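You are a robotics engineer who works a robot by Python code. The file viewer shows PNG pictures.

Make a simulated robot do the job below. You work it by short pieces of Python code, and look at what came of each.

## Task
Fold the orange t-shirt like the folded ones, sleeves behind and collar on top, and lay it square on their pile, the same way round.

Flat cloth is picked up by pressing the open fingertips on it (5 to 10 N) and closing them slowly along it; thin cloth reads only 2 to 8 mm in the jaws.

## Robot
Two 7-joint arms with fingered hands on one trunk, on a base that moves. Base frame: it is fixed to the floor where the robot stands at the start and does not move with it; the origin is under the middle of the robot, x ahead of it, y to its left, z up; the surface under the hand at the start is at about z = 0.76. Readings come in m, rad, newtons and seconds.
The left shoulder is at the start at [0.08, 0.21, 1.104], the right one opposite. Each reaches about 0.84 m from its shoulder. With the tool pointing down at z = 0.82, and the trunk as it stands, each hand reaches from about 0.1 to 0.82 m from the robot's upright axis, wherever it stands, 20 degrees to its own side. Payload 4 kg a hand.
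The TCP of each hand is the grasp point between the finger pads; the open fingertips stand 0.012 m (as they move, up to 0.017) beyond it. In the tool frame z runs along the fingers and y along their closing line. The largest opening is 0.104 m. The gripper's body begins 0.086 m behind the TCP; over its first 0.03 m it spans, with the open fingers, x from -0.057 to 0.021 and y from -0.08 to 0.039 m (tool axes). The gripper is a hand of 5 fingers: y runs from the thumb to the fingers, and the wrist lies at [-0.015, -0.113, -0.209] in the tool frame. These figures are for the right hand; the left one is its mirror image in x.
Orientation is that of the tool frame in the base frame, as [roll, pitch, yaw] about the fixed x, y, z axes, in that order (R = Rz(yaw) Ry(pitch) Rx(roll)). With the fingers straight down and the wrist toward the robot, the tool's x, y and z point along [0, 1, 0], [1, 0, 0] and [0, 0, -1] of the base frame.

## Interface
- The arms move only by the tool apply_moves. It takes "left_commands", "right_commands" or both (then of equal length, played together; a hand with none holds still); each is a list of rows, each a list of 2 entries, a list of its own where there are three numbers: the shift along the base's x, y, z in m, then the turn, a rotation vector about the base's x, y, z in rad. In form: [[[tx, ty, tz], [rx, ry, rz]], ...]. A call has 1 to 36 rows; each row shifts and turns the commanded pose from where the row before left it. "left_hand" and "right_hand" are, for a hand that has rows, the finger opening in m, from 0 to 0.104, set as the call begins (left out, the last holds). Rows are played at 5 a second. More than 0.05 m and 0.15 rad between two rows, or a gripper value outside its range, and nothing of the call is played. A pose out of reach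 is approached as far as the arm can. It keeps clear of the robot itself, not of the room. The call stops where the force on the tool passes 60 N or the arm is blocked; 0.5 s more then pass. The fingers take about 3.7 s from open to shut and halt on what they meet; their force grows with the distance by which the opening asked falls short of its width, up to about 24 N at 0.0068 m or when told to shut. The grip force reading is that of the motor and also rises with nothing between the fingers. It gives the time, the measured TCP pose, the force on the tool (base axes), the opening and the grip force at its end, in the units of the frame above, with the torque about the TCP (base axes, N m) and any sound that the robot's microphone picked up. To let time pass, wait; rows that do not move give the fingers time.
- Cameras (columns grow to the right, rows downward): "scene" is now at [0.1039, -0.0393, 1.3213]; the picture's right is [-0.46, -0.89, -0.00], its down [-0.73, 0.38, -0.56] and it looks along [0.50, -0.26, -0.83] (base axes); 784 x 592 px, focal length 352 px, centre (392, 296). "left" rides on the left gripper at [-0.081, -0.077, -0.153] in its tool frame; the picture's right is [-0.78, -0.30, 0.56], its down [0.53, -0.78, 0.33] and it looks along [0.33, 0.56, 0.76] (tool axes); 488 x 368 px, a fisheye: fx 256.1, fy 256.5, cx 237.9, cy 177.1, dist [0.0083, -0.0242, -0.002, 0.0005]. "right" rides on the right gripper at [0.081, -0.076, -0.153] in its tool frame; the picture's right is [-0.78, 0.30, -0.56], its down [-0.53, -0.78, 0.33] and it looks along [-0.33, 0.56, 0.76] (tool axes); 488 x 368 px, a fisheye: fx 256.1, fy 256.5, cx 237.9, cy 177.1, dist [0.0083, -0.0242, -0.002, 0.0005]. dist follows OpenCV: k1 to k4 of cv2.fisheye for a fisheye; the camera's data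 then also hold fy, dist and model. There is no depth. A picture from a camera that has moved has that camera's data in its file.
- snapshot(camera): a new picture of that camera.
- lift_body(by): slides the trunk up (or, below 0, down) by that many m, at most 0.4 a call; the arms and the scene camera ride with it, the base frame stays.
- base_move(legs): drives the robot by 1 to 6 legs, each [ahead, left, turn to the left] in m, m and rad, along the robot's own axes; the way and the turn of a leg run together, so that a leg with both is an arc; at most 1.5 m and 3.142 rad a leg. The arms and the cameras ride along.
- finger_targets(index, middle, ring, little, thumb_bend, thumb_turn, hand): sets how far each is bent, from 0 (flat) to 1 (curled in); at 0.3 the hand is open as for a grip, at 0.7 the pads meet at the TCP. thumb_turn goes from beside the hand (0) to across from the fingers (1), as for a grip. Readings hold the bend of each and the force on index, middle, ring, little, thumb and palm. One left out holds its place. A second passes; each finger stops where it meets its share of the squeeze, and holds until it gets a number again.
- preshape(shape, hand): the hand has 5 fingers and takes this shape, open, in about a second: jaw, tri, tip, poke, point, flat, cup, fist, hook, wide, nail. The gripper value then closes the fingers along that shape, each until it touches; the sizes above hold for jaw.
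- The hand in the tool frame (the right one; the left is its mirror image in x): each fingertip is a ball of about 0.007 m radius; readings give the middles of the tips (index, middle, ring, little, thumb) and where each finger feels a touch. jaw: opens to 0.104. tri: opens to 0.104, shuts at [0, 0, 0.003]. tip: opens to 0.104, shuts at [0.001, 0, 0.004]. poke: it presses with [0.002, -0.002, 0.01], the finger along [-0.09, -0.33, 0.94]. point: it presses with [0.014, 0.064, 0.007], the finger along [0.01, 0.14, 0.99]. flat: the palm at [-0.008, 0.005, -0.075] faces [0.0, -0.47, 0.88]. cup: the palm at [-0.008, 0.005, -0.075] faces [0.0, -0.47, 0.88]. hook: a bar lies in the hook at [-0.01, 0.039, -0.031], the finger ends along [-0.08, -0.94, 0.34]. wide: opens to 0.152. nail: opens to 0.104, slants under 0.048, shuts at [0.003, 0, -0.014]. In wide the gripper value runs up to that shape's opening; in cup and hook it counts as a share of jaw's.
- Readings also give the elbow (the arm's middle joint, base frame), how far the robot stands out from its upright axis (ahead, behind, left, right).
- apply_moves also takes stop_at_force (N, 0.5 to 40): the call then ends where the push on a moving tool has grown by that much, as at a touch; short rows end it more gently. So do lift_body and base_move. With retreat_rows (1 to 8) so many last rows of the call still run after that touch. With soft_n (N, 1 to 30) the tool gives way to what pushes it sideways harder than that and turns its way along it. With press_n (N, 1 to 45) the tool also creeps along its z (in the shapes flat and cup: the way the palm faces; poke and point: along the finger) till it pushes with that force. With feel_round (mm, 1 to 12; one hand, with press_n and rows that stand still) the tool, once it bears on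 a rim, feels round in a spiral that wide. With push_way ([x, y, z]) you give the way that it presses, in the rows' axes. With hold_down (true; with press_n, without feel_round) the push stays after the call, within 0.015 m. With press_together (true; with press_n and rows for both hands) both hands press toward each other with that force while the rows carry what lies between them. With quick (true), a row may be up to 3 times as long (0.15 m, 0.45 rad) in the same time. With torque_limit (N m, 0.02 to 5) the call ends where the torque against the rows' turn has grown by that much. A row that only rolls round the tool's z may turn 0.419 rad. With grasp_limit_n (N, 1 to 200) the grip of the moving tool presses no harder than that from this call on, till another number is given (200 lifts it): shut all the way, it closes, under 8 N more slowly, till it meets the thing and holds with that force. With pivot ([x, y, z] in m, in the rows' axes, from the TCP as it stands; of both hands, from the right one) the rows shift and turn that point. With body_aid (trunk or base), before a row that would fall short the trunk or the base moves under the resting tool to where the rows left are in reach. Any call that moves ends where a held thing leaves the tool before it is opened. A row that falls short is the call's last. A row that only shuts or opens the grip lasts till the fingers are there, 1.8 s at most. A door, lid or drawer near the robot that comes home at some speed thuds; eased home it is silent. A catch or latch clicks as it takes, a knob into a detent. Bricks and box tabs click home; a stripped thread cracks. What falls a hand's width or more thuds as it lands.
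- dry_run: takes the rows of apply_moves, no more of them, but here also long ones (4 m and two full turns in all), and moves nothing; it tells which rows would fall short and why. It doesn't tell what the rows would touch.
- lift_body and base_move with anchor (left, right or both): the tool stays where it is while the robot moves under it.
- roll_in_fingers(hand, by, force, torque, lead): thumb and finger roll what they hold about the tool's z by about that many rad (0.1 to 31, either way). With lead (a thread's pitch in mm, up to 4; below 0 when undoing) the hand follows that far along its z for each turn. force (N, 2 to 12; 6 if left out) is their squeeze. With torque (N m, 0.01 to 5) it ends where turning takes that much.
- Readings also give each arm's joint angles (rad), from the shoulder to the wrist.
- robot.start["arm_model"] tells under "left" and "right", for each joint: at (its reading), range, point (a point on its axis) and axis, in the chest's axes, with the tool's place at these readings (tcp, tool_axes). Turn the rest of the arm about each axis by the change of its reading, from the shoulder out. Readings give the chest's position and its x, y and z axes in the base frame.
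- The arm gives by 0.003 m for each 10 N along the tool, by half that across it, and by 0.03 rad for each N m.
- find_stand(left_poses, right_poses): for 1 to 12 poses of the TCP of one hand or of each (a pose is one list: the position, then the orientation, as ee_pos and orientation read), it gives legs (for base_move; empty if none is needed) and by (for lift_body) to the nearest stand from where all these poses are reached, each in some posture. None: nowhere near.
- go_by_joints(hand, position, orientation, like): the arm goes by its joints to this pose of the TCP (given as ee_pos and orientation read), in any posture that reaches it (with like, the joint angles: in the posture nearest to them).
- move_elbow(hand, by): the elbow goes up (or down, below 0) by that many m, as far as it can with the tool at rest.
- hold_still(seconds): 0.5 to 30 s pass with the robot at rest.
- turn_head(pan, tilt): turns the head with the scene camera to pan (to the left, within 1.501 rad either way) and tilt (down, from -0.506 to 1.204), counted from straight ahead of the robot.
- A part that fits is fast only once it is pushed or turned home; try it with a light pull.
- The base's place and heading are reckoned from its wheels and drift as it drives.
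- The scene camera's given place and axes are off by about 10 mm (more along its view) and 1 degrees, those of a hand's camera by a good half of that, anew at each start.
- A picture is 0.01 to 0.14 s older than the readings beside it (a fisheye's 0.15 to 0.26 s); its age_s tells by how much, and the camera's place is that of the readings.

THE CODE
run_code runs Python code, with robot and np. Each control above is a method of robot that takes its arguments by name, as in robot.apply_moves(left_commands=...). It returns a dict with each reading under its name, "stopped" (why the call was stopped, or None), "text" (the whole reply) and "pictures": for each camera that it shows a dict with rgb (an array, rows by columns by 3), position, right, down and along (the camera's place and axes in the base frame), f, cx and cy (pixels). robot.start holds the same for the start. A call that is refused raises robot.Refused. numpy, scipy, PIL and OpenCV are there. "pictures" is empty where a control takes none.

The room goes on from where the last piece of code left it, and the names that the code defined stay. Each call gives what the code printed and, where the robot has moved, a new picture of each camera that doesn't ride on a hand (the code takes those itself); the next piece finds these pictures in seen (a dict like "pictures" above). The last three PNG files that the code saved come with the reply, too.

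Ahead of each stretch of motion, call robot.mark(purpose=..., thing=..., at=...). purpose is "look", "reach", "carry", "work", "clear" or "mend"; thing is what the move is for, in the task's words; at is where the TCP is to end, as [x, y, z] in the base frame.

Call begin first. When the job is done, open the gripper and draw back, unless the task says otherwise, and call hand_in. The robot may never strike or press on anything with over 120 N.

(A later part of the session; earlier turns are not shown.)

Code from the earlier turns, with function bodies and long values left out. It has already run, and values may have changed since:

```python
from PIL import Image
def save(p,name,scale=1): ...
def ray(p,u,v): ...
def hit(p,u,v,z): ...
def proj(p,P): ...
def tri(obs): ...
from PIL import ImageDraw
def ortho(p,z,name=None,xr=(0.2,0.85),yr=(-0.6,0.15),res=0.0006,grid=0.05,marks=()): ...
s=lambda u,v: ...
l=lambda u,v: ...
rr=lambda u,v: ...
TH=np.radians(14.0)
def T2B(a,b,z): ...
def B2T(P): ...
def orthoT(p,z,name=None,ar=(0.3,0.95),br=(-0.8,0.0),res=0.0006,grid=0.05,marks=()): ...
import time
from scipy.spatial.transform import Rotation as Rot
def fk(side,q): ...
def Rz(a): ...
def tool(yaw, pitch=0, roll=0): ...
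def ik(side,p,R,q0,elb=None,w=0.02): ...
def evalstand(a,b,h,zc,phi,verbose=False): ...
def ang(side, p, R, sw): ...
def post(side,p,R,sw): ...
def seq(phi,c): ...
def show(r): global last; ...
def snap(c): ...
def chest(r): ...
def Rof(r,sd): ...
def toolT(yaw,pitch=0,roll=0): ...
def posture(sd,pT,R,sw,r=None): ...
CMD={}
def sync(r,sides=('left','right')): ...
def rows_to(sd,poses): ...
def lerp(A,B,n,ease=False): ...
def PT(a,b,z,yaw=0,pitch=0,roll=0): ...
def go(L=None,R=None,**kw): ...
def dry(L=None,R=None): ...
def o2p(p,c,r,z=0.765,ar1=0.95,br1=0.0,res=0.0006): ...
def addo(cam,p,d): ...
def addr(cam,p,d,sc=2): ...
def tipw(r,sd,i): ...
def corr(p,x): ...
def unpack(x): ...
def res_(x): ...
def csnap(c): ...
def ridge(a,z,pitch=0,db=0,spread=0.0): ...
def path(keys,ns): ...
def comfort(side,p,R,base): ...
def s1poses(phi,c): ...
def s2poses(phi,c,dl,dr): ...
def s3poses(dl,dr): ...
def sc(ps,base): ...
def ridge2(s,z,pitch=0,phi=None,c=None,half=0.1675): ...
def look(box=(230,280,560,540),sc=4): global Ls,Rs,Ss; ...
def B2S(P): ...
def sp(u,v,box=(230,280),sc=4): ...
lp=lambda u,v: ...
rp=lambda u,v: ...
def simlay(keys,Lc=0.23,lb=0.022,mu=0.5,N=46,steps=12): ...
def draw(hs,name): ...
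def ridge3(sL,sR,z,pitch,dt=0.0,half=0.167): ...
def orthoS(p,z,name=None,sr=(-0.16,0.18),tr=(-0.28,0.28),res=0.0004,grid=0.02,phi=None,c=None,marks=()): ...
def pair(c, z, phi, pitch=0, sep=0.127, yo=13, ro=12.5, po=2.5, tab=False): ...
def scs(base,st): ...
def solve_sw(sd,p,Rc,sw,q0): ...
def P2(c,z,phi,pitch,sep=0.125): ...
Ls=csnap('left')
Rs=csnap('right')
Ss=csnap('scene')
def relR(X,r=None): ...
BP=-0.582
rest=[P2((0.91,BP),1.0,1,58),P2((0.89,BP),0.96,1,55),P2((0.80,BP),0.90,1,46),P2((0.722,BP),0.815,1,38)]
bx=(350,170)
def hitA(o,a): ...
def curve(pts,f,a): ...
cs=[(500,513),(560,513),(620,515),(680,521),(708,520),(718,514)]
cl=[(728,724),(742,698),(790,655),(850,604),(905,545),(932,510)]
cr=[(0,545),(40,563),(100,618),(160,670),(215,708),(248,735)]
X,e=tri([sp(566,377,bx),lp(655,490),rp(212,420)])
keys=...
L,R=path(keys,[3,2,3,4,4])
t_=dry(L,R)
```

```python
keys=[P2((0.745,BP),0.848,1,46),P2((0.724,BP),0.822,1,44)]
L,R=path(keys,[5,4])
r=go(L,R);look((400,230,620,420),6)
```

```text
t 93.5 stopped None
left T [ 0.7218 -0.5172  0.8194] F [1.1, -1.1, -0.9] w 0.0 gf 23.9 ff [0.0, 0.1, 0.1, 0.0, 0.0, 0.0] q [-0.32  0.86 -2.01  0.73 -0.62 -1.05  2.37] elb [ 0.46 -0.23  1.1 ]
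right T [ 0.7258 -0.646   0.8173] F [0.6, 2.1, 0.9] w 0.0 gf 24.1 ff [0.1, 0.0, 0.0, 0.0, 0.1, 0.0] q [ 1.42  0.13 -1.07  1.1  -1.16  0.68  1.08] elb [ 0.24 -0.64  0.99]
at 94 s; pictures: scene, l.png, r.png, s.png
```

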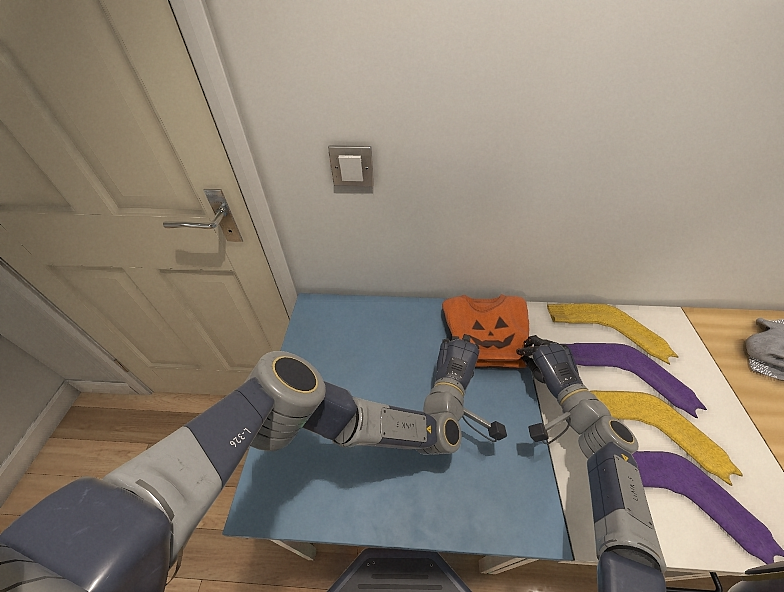

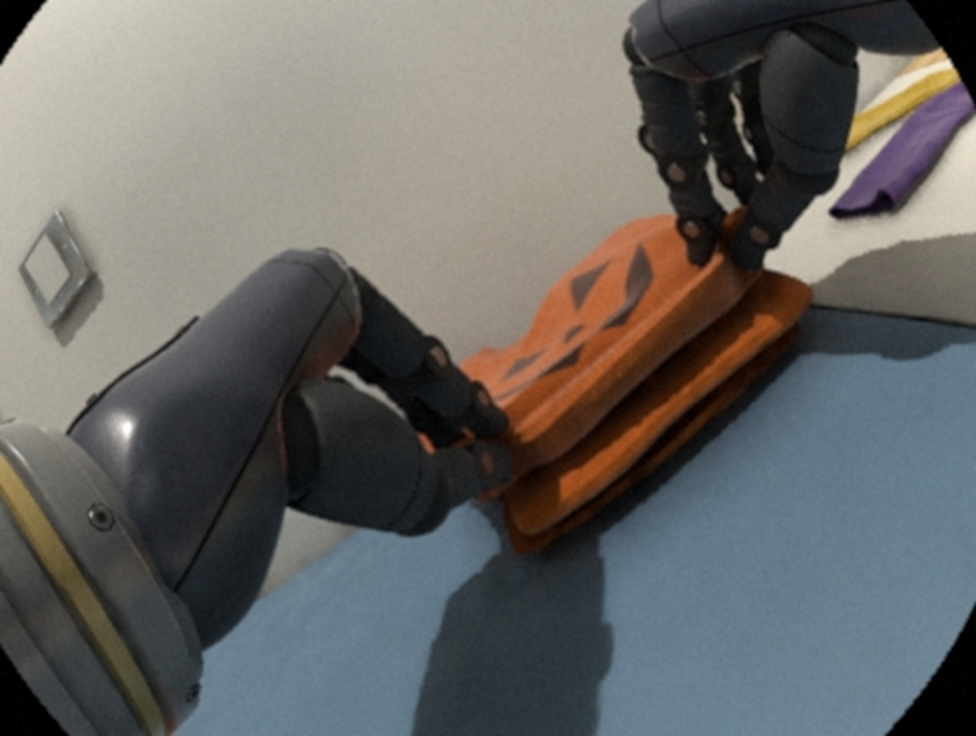

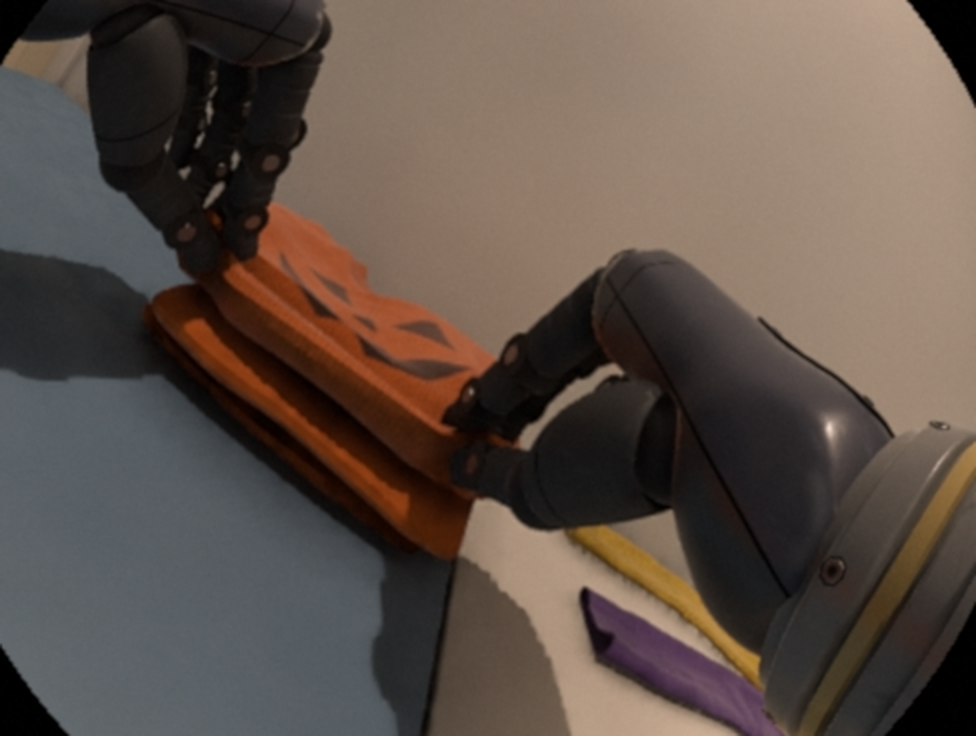

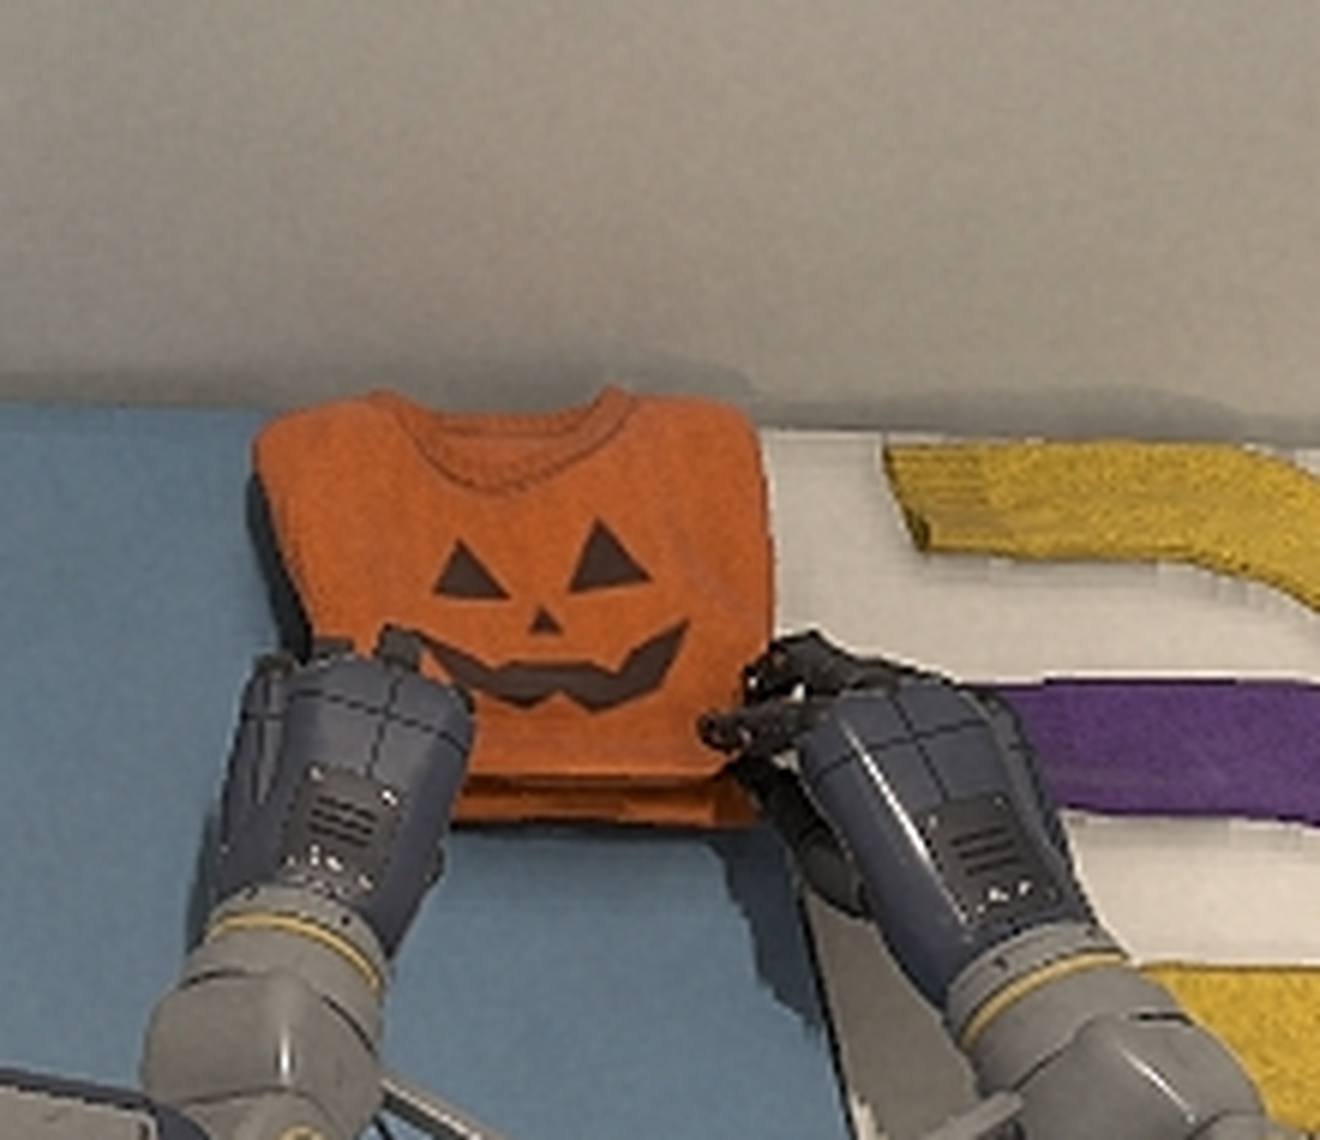

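```python
bx=(400,230);s6=lambda u_,v_:sp(u_,v_,bx,6)
for n_,o in dict(eyeR=[s6(599,519),lp(611,258),rp(441,324)],eyeL=[s6(459,541),lp(541,351),rp(340,283)],mR=[s6(690,620),lp(640,244)],nose=[s6(543,606),lp(584,326)],eyeRin=[s6(567,593),lp(578,309),rp(394,326)],collarL=[s6(378,391),rp(368,268)]).items():
    X,e=tri(o);print(n_,np.round(B2T(X),4),e)
outline=[(0.72,-0.507),(0.78,-0.505),(0.85,-0.497),(0.888,-0.501),(0.908,-0.533),(0.90,-0.578),(0.914,-0.623),(0.895,-0.666),(0.84,-0.669),(0.78,-0.666),(0.723,-0.665),(0.712,-0.58)]
orthoT(Ss,0.812,'s.png',ar=(0.66,0.96),br=(-0.73,-0.43),res=0.0003,grid=0.02,marks=outline)
a=Image.fromarray(Ls['rgb'][90:290,200:420]).resize((880,800),Image.BICUBIC)
b=Image.fromarray(Rs['rgb'][90:290,55:275]).resize((880,800),Image.BICUBIC)
c=Image.new('RGB',(1760,800));c.paste(a,(0,0));c.paste(b,(880,0));c.save('l.png')
for n_,o in dict(pileNL=[lp(522,533),rp(155,300)],pileNR=[lp(810,290),rp(452,558)]).items():
    X,e=tri(o);print(n_,np.round(B2T(X),4),e)
```

```text
eyeR [ 0.8192 -0.6085  0.8304] [np.float64(0.0105), np.float64(0.0157), np.float64(0.0058)]
eyeL [ 0.8193 -0.5508  0.8136] [np.float64(0.0056), np.float64(0.0113), np.float64(0.0063)]
mR [ 0.7769 -0.6288  0.8297] [np.float64(0.0001), np.float64(0.0001)]
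nose [ 0.7932 -0.5815  0.8114] [np.float64(0.0039), np.float64(0.0039)]
eyeRin [ 0.7934 -0.5868  0.8208] [np.float64(0.0016), np.float64(0.0013), np.float64(0.0005)]
collarL [ 0.9045 -0.524   0.8172] [np.float64(0.0083), np.float64(0.0083)]
pileNL [ 0.7189 -0.5095  0.781 ] [np.float64(0.0008), np.float64(0.0008)]
pileNR [ 0.7253 -0.6674  0.7761] [np.float64(0.0005), np.float64(0.0005)]
at 94 s; pictures: s.png, l.png
```

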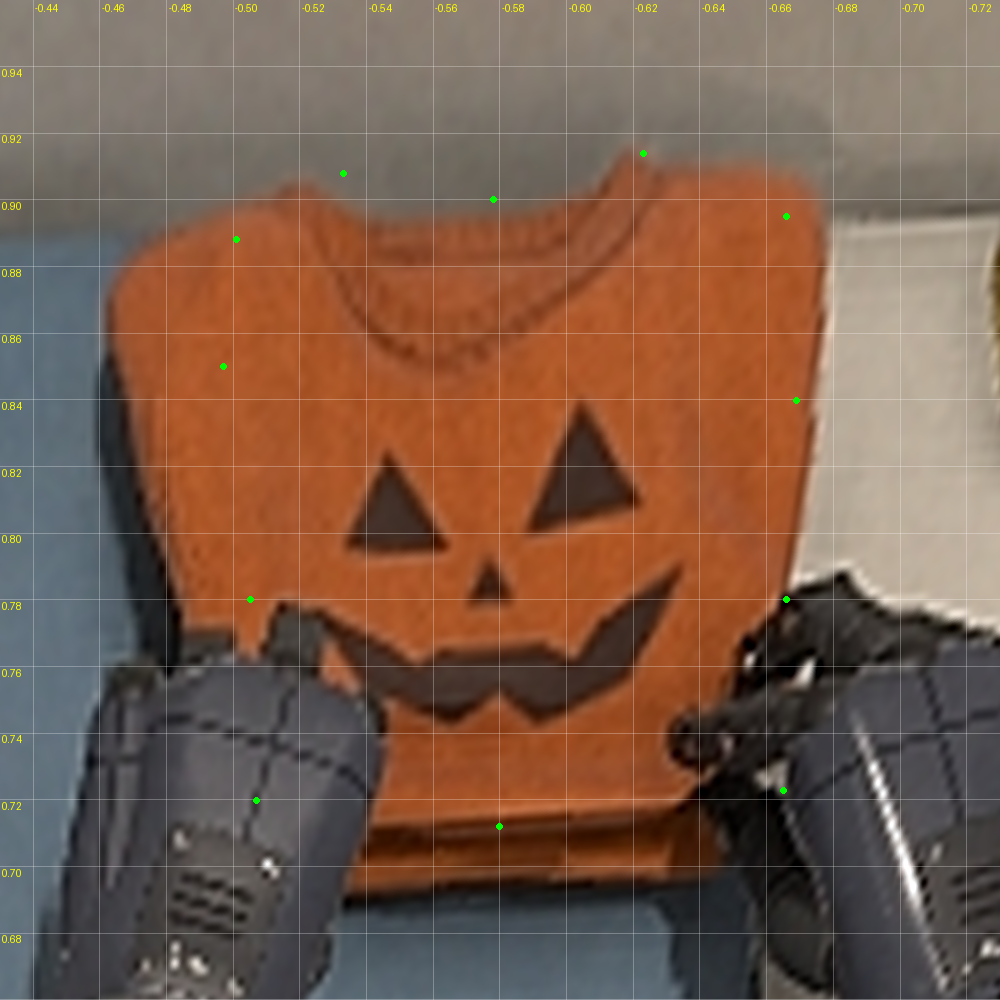

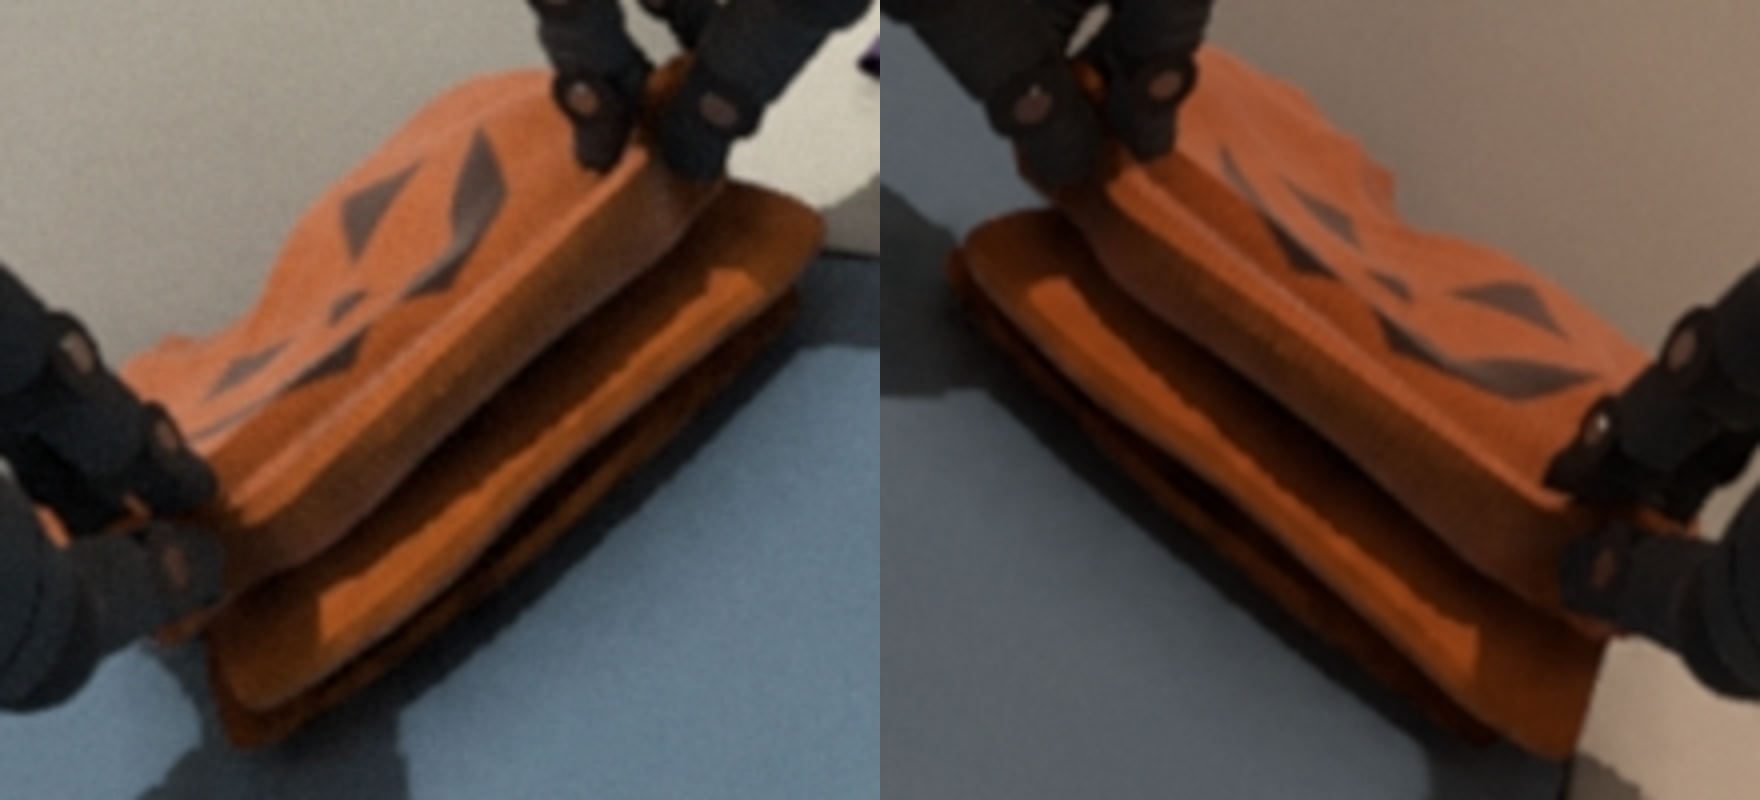

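```python
k=P2((0.722,-0.5855),0.819,-2.0,44)
L,R=path([k],[3]);r=go(L,R)
k2=P2((0.700,-0.5855),0.828,-2.0,44,0.135);k3=P2((0.70,-0.583),0.93,0,20,0.21)
robot.mark(purpose='clear',thing='orange t-shirt',at=[float(v) for v in k3[0][0]])
r=go([k[0]]*5,[k[1]]*5,left_hand=0.032,right_hand=0.032)
L,R=path([k2,k3],[3,7]);print(dry(L,R)[:40]);r=go(L,R)
look((400,230,620,420),6)
orthoT(Ss,0.815,'s.png',ar=(0.66,0.96),br=(-0.73,-0.43),res=0.0003,grid=0.02,marks=outline)
```

```text
t 95.6 stopped None
left T [ 0.7234 -0.5218  0.8169] F [0.4, 0.6, -1.9] w 0.0 gf 24.0 ff [0.1, 0.0, 0.0, 0.1, 0.0, 0.0] q [-0.32  0.86 -2.03  0.71 -0.66 -1.01  2.41] elb [ 0.46 -0.23  1.1 ]
right T [ 0.7206 -0.6495  0.8146] F [0.4, 2.4, 1.2] w 0.0 gf 23.7 ff [0.0, 0.0, 0.0, 0.1, 0.1, 0.0] q [ 1.47  0.08 -1.05  1.13 -1.2   0.68  1.07] elb [ 0.24 -0.62  0.98]
t 97.5 stopped None
left T [ 0.7233 -0.5216  0.8163] F [0.3, 1.6, -0.5] w 0.0326 gf 0.2 ff [0.0, 0.1, 0.0, 0.0, 0.1, 0.0] q [-0.32  0.86 -2.03  0.7  -0.66 -1.01  2.41] elb [ 0.46 -0.23  1.1 ]
right T [ 0.7205 -0.6497  0.8145] F [0.3, 1.1, 1.2] w 0.0342 gf 0.0 ff [0.0, 0.0, 0.1, 0.0, 0.0, 0.1] q [ 1.47  0.08 -1.05  1.13 -1.21  0.68  1.07] elb [ 0.24 -0.62  0.98]
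every row is in reach
left fingertips at
t 100.5 stopped None
left T [ 0.6984 -0.4767  0.928 ] F [0.0, 0.0, -1.9] w 0.0326 gf 0.0 ff [0.0, 0.0, 0.0, 0.0, 0.1, 0.0] q [ 0.11  1.24 -1.98  1.45  0.05 -0.94  1.85] elb [ 0.5  -0.12  1.2 ]
right T [ 0.7007 -0.6898  0.9247] F [-1.1, 1.9, -1.3] w 0.0342 gf 0.1 ff [0.0, 0.1, 0.0, 0.0, 0.0, 0.0] q [ 1.35  0.28 -0.92  1.62 -2.22  1.01  2.43] elb [ 0.26 -0.68  0.99]
at 101 s; pictures: scene, l.png, r.png, s.png
```

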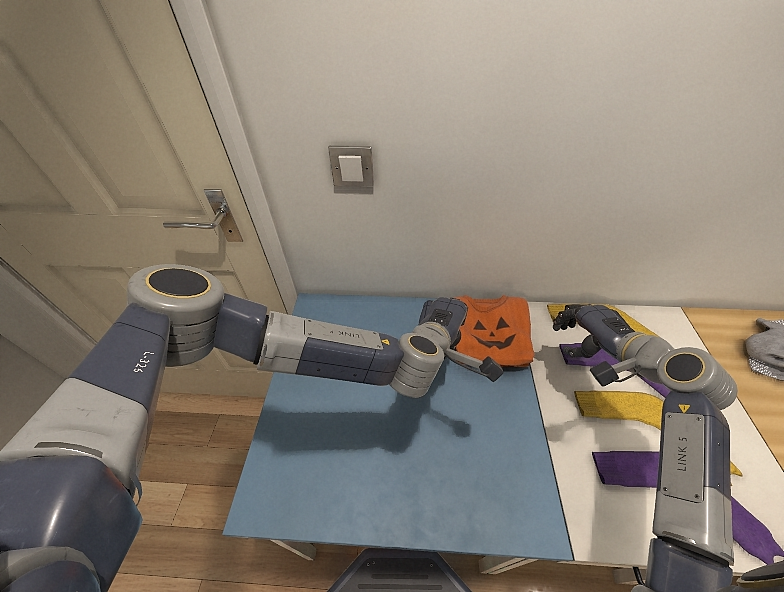

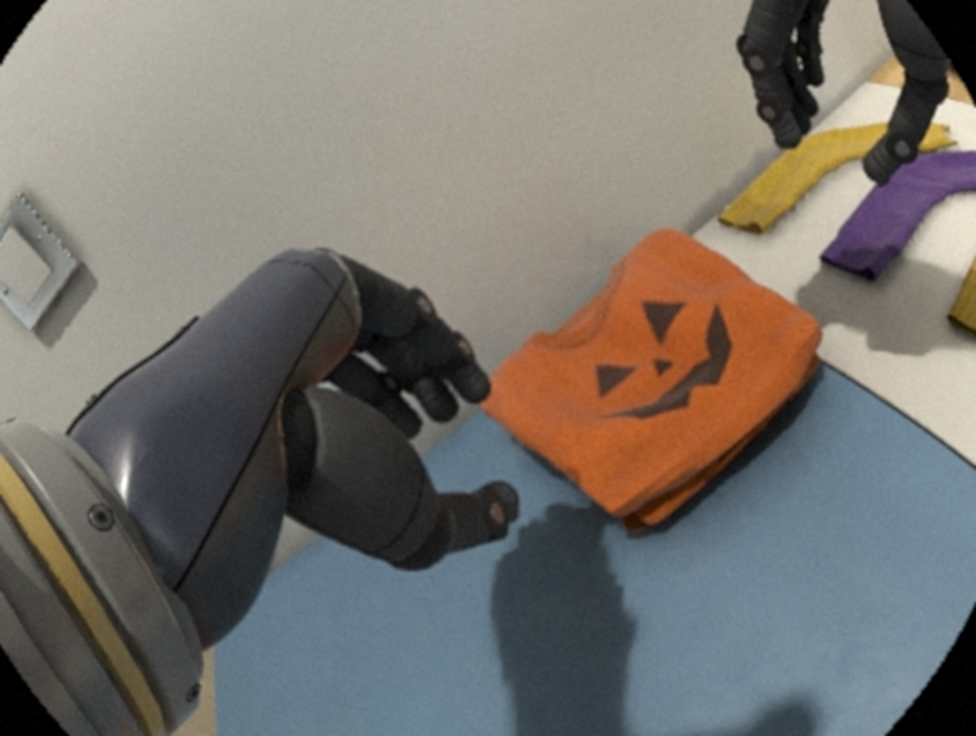

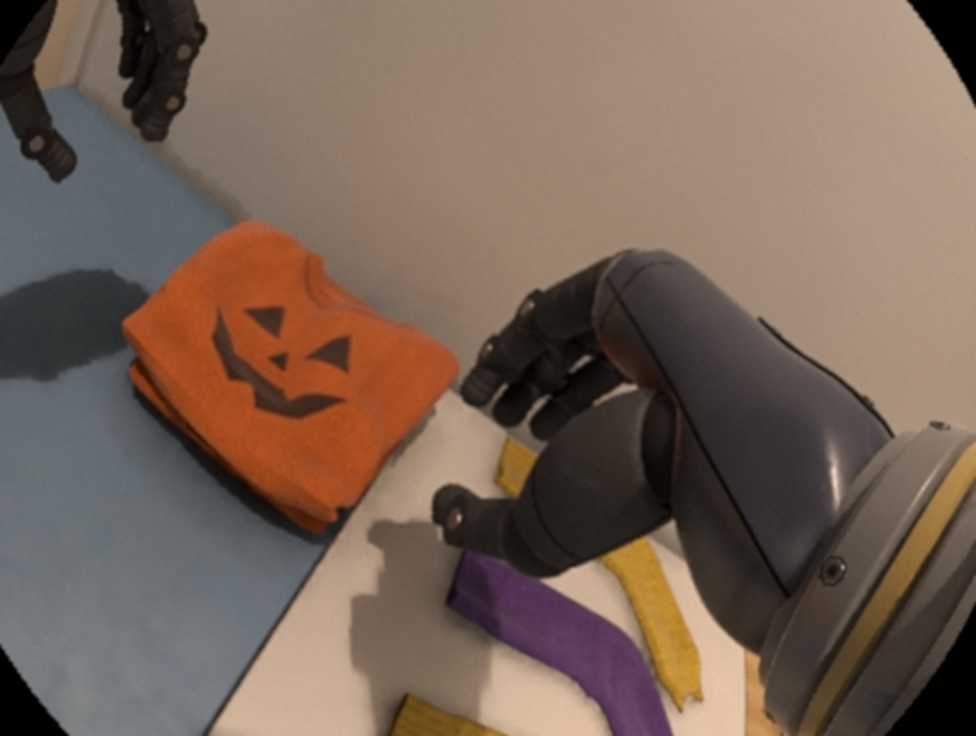

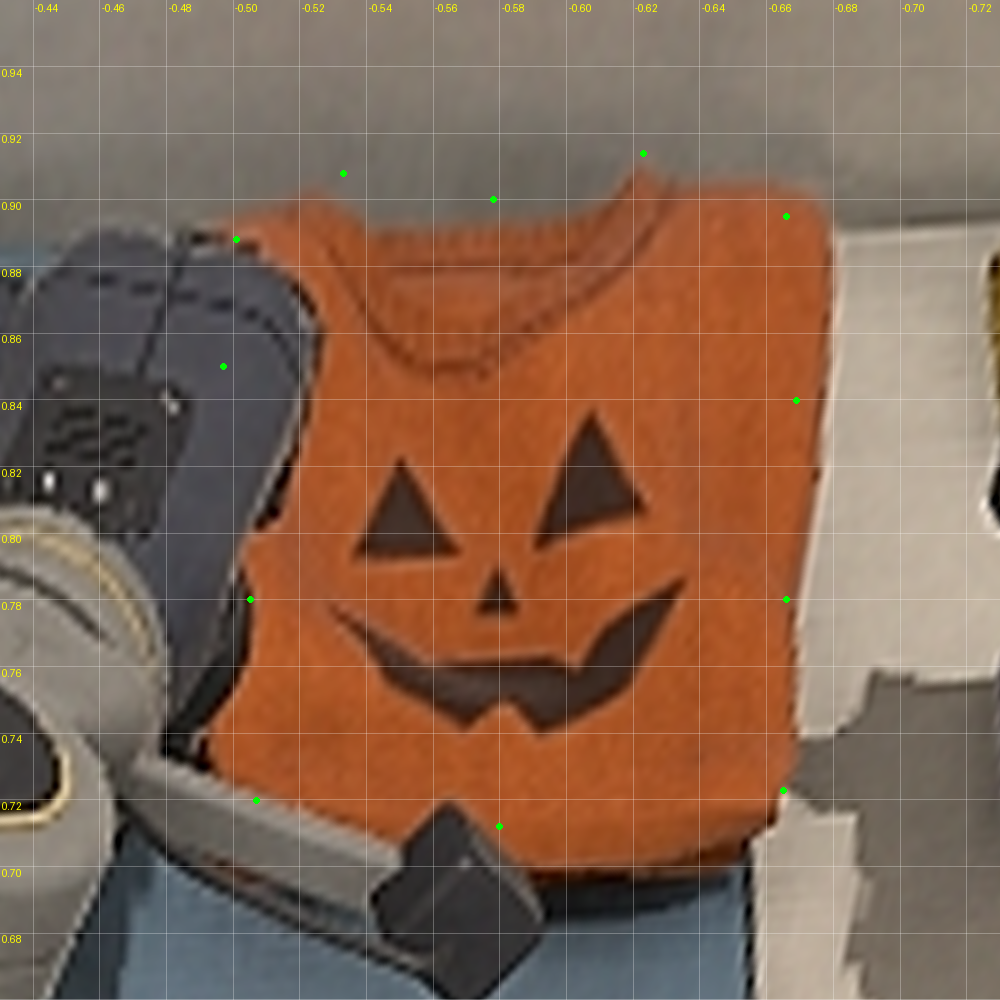

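```python
def so(c,r_,z=0.815): 
    u_,v_=o2p(Ss,c,r_,z,0.96,-0.43,0.0003);return (Ss,u_,v_)
pts=dict(eyeLtip=[so(401,457),lp(597,365),rp(284,307)],eyeRtip=[so(591,410),lp(642,301),rp(351,335)],eyeRout=[so(649,510),lp(686,304),rp(348,373)],eyeLout=[so(352,560),lp(599,398),rp(245,310)],nose=[so(498,565),lp(655,359),rp(287,352)],mR=[so(686,577),lp(719,304),rp(347,401)],mL=[so(327,605),lp(600,418),rp(219,309)],mbotR=[so(541,733),lp(718,385),rp(256,407)],
 cornerNL=[lp(617,517),rp(123,326)],cornerNR=[so(785,800),lp(821,328),rp(336,515)],shR=[so(822,205),lp(668,229),rp(458,360)],shL=[lp(487,385),rp(247,222)],collarL=[so(310,190),lp(540,333),rp(323,259)])
for n_,o in pts.items():
    X,e=tri(o);print(n_,np.round(B2T(X),4),np.round(e,4))
a=orthoT(Ls,0.815,None,ar=(0.68,0.94),br=(-0.71,-0.44),res=0.00045,grid=0.02,marks=outline)
b=orthoT(Rs,0.815,None,ar=(0.68,0.94),br=(-0.71,-0.44),res=0.00045,grid=0.02,marks=outline)
d=orthoT(Ss,0.815,None,ar=(0.68,0.94),br=(-0.71,-0.44),res=0.00045,grid=0.02,marks=outline)
c=Image.new('RGB',(a.width*3,a.height));c.paste(a,(0,0));c.paste(d,(a.width,0));c.paste(b,(2*a.width,0));c.save('r.png')
a=Image.fromarray(Ls['rgb'][100:280,230:420]).resize((950,900),Image.BICUBIC)
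b=Image.fromarray(Rs['rgb'][100:280,50:240]).resize((950,900),Image.BICUBIC)
c=Image.new('RGB',(1900,900));c.paste(a,(0,0));c.paste(b,(950,0));c.save('l.png')
```

```text
eyeLtip [ 0.8239 -0.551   0.8121] [0.0011 0.0009 0.0006]
eyeRtip [ 0.8251 -0.603   0.8294] [0.0004 0.0004 0.0002]
eyeRout [ 0.7967 -0.6201  0.8271] [0.0009 0.0006 0.0005]
eyeLout [ 0.795  -0.5365  0.8124] [0.0009 0.0007 0.0003]
nose [ 0.7896 -0.5799  0.8143] [0.0013 0.0011 0.0006]
mR [ 0.7764 -0.6317  0.8274] [0.0013 0.0012 0.0004]
mL [ 0.7773 -0.5278  0.816 ] [0.0004 0.0002 0.0006]
mbotR [ 0.741  -0.5933  0.8116] [0.0011 0.0009 0.0003]
cornerNL [ 0.7168 -0.4994  0.8097] [0.001 0.001]
cornerNR [ 0.7215 -0.6673  0.8077] [0.0028 0.0016 0.0012]
shR [ 0.8862 -0.6727  0.8248] [0.0028 0.0041 0.0016]
shL [ 0.8478 -0.4828  0.8353] [0.0035 0.0035]
collarL [ 0.9087 -0.5313  0.8062] [0.007  0.0089 0.0021]
at 101 s; pictures: r.png, l.png
```

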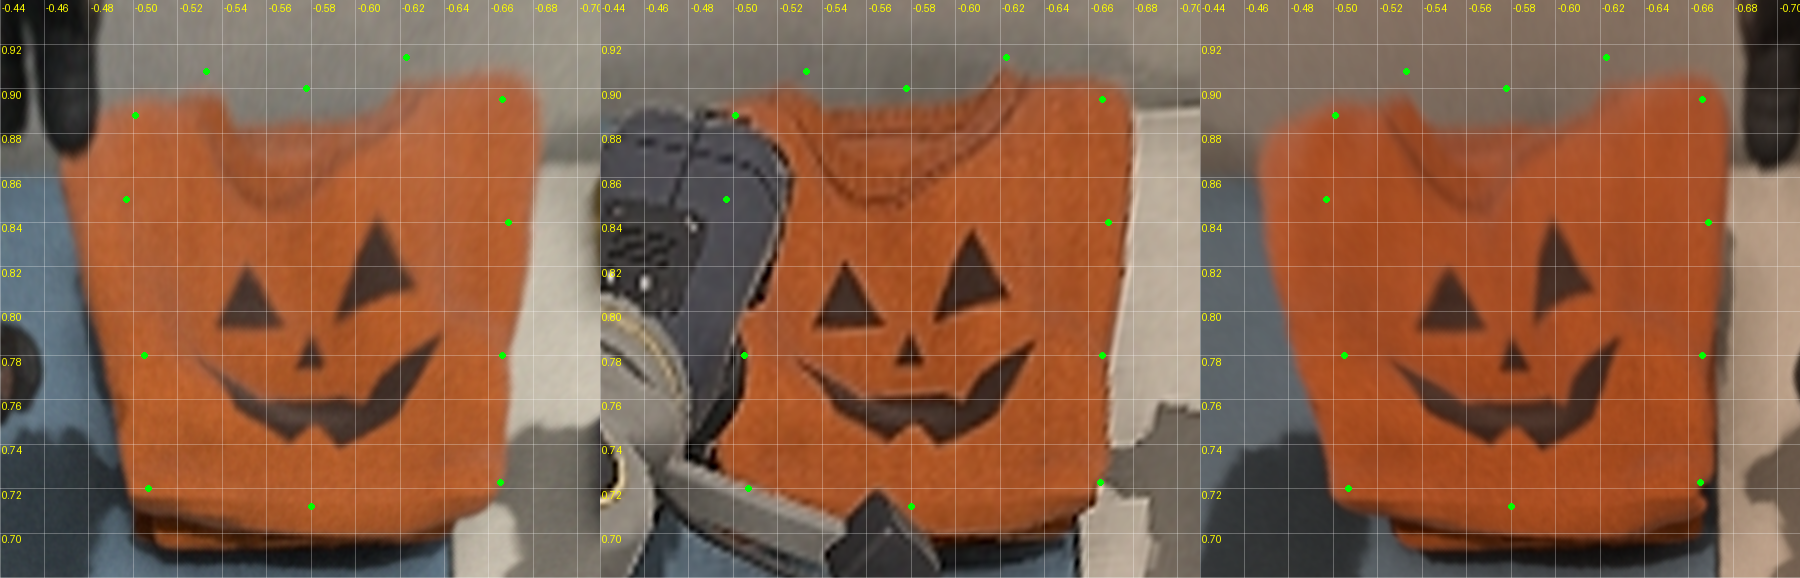

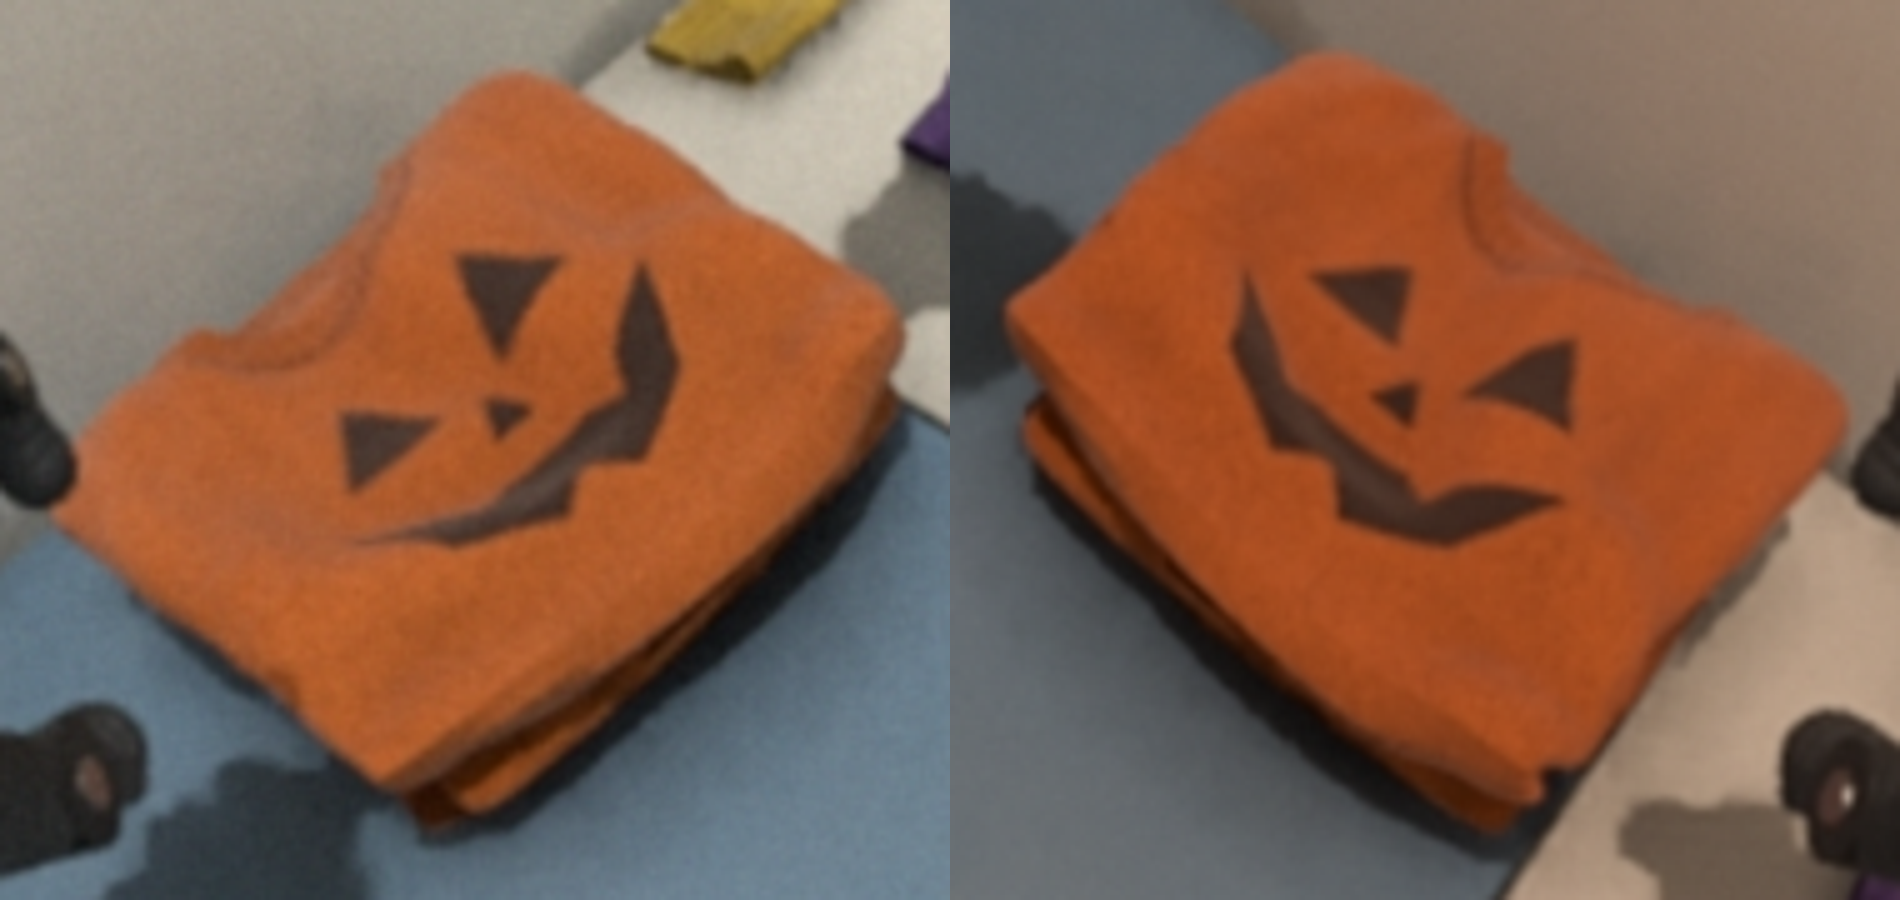

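```python
fT=np.array([0,0.882,0.471]);nT=np.array([0,-0.471,0.882]);PALM=np.array([-0.008,0.005,-0.075])
def flatR(sd,psi,lean,down):
    # palm inward; psi: fingertips turned inward; lean: top over the shirt; down: fingers pointing down
    sg=1 if sd=='left' else -1
    f=np.array([1.,0,0]);n=np.array([0,-sg*1.,0])
    G=Rz(-sg*psi)@Rot.from_euler('y',down,degrees=True).as_matrix()@Rot.from_euler('x',sg*lean,degrees=True).as_matrix()
    f=G@f;n=G@n
    return np.stack([np.cross(f,n),f,n],1)@np.stack([np.array([1.,0,0]),fT,nT],1).T
LT={'left':np.array([0.047,0.086,-0.033]),'right':np.array([-0.047,0.086,-0.033])}  # little fingertip, first guess
def FP(sd,a,b,z,psi,lean,down):
    R=flatR(sd,psi,lean,down);p=np.array([a,b,z])-R@LT[sd]
    return (T2B(*p),Rz(np.degrees(TH))@R)
print(np.round(flatR('left',0,20,0)@nT,2),np.round(flatR('right',0,20,0)@nT,2))
for dz in (0.08,0.12,0.16):
    Lq=[FP('left',0.86,-0.43,0.81+2*dz,0,20,10),FP('left',0.87,-0.44,0.81+dz,0,20,10),FP('left',0.87,-0.525,0.812+dz,12,20,10)]
    Rq=[FP('right',0.86,-0.71,0.81+2*dz,0,20,10),FP('right',0.87,-0.70,0.81+dz,0,20,10),FP('right',0.87,-0.665,0.812+dz,5,20,10)]
    print(dz,dry(Lq[1:],Rq[1:])[:420])
for sd,q_ in (('left',Lq),('right',Rq)):
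    P,Q=q_[-1];sg=1 if sd=='left' else -1
    print(sd,'tcp',np.round(B2T(P)-[0,0,dz],3),'wrist',np.round(B2T(P+Q@[sg*0.015,-0.113,-0.209])-[0,0,dz],3),'palm',np.round(B2T(P+Q@(PALM*[-sg,1,1]))-[0,0,dz],3),'turn',np.round(np.linalg.norm(Rot.from_matrix(Q@CMD[sd][1].T).as_rotvec()),2))
```

```text
[ 0.   -0.94 -0.34] [ 0.    0.94 -0.34]
0.08 every row is in reach
left fingertips at the last pose, as now bent (base frame): [[0.94, -0.375, 0.924], [0.937, -0.37, 0.909], [0.932, -0.361, 0.895], [0.927, -0.345, 0.886], [0.897, -0.395, 0.919]]
right fingertips at the last pose, as now bent (base frame): [[0.95, -0.374, 0.922], [0.949, -0.381, 0.906], [0.949, -0.391, 0.893], [0.948, -0.408, 0.882], [0.903, -0.371, 0.917]]
0.12 every row is in reach
left fingertips at the last pose, as now bent (base frame): [[0.94, -0.375, 0.964], [0.937, -0.37, 0.949], [0.932, -0.361, 0.935], [0.927, -0.345, 0.926], [0.897, -0.395, 0.959]]
right fingertips at the last pose, as now bent (base frame): [[0.95, -0.374, 0.962], [0.949, -0.381, 0.946], [0.949, -0.391, 0.933], [0.948, -0.408, 0.922], [0.903, -0.371, 0.957]]
0.16 every row is in reach
left fingertips at the last pose, as now bent (base frame): [[0.94, -0.375, 1.004], [0.937, -0.37, 0.989], [0.932, -0.361, 0.975], [0.927, -0.345, 0.966], [0.897, -0.395, 0.999]]
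right fingertips at the last pose, as now bent (base frame): [[0.95, -0.374, 1.002], [0.949, -0.381, 0.986], [0.949, -0.391, 0.973], [0.948, -0.408, 0.962], [0.903, -0.371, 0.997]]
left tcp [ 0.798 -0.593  0.843] wrist [ 0.639 -0.428  0.907] palm [ 0.785 -0.522  0.864] turn 1.14
right tcp [ 0.807 -0.589  0.843] wrist [ 0.629 -0.733  0.907] palm [ 0.786 -0.658  0.864] turn 1.17
at 101 s; pictures: scene
```

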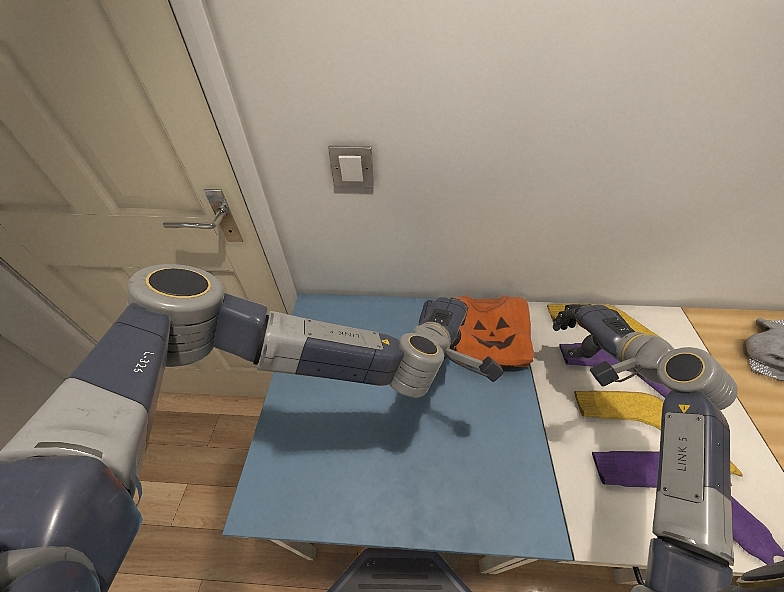

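```python
def sim2d(stroke,lean,mu=0.6,muw=1.0,lb=0.017,flap=0.125,zw=0.0095):
    ds=0.004;g=9.8;B=g*lb**3;th=0.0025
    top=[(x,0.016) for x in np.arange(0.19,0.008,-ds)]
    loop=[(0.008-0.0075*np.sin(t),0.0085+0.0075*np.cos(t)) for t in np.arange(0.3,np.pi,ds/0.0075)]
    low=[(x,0.001) for x in np.arange(0.009,flap,ds)]
    X=np.array(top+loop+low);N=len(X);Vv=np.zeros_like(X);m=ds
    ks=m*2e7;kc=m*2e6;dt=1.2e-4
    I,J=np.meshgrid(np.arange(N),np.arange(N-1),indexing='ij');far=(J-I>2)
    out=[];T=3.6;wd=np.array([np.sin(np.radians(lean)),np.cos(np.radians(lean))])
    def fr(fn,vt,mu_): return -mu_*fn*np.clip(vt/np.maximum(0.001,mu_*fn*dt/m*2.5),-1,1)
    for it in range(int(T/dt)):
        t=it*dt
        if t<0.4: xw,vw=-0.02,0
        elif t<1.8: vw=(stroke+0.02)/1.4;xw=-0.02+vw*(t-0.4)
        elif t<3.2: vw=-(stroke+0.02)/1.4;xw=stroke+vw*(t-1.8)
        else: xw,vw=-0.02,0
        F=np.zeros_like(X);F[:,1]-=m*g;F-=m*12*Vv
        d=np.diff(X,axis=0);l_=np.linalg.norm(d,axis=1)[:,None];e=d/l_
        f=(ks*(l_-ds)+m*300*np.sum(np.diff(Vv,axis=0)*e,1)[:,None])*e;F[:-1]+=f;F[1:]-=f
        an=np.arctan2(e[:-1,0]*e[1:,1]-e[:-1,1]*e[1:,0],np.sum(e[:-1]*e[1:],1));M=B*an/ds
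        nn=np.stack([-e[:,1],e[:,0]],1)/l_
        F[:-2]-=M[:,None]*nn[:-1];F[1:-1]+=M[:,None]*(nn[:-1]+nn[1:]);F[2:]-=M[:,None]*nn[1:]
        fn=kc*np.maximum(0,0.001-X[:,1])*(X[:,0]>0.02);F[:,1]+=fn;F[:,0]+=fr(fn,Vv[:,0],mu)
        r_=X-[xw-0.007,zw];s_=np.clip(r_@wd,0,0.08);q=r_-s_[:,None]*wd;dq=np.linalg.norm(q,axis=1)+1e-9;n_=q/dq[:,None];t_=np.stack([-n_[:,1],n_[:,0]],1)
        fn=kc*np.maximum(0,0.008-dq);F+=fn[:,None]*n_+fr(fn,np.sum((Vv-[vw,0])*t_,1),muw)[:,None]*t_
        if it%40==0:
            D=np.linalg.norm(X[:,None]-(X[:-1]+X[1:])[None]/2,axis=2);pi,pj=np.nonzero(far&(D<0.007))
        if len(pi):
            r_=X[pi]-X[pj];s_=np.clip(np.sum(r_*e[pj],1)/l_[pj,0],0,1);q=r_-s_[:,None]*d[pj];dq=np.linalg.norm(q,axis=1)+1e-9;n_=q/dq[:,None];t_=np.stack([-n_[:,1],n_[:,0]],1)
            fn=0.5*kc*np.maximum(0,th-dq);vr=Vv[pi]-(Vv[pj]*(1-s_)[:,None]+Vv[pj+1]*s_[:,None]);f=fn[:,None]*n_+fr(fn,np.sum(vr*t_,1),mu)[:,None]*t_
            np.add.at(F,pi,f);np.add.at(F,pj,-f*(1-s_)[:,None]);np.add.at(F,pj+1,-f*s_[:,None])
        Vv+=F/m*dt;Vv[0]=0;X=X+Vv*dt
        if it in (int(0.39/dt),int(1.1/dt),int(1.8/dt),int(T/dt)-1): out.append(X.copy())
    return out
im=Image.new('RGB',(1500,900),'white');d=ImageDraw.Draw(im);t0=time.time()
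for j,(st_,ln,mu) in enumerate([(0.04,20,0.6),(0.065,20,0.6),(0.065,20,1.0),(0.065,0,0.6),(0.065,40,0.6),(0.065,20,0.35)]):
    o=sim2d(st_,ln,mu);ox=80+750*(j%2);oy=280+300*(j//2)
    for X,col in zip(o,('gray','lightblue','blue','red')): d.line([(ox+x*3000,oy-y*3000) for x,y in X],fill=col,width=2)
    d.text((ox,oy-260),str((st_,ln,mu)),fill='black');print(st_,ln,mu,'edge gain %.3f tip gain %.3f height %.3f -> %.3f'%(o[-1][:,0].min()-o[0][:,0].min(),o[-1][-1,0]-o[0][-1,0],o[0][:,1].max(),o[-1][:,1].max()),round(time.time()-t0))
im.save('s.png')
```

```text
0.04 20 0.6 edge gain 0.009 tip gain 0.015 height 0.016 -> 0.017 5
0.065 20 0.6 edge gain 0.006 tip gain 0.010 height 0.016 -> 0.016 10
0.065 20 1.0 edge gain 0.006 tip gain 0.010 height 0.016 -> 0.016 15
0.065 0 0.6 edge gain 0.006 tip gain 0.010 height 0.016 -> 0.016 20
0.065 40 0.6 edge gain 0.004 tip gain 0.006 height 0.016 -> 0.016 25
0.065 20 0.35 edge gain 0.019 tip gain 0.028 height 0.016 -> 0.017 31
at 101 s; pictures: s.png
```

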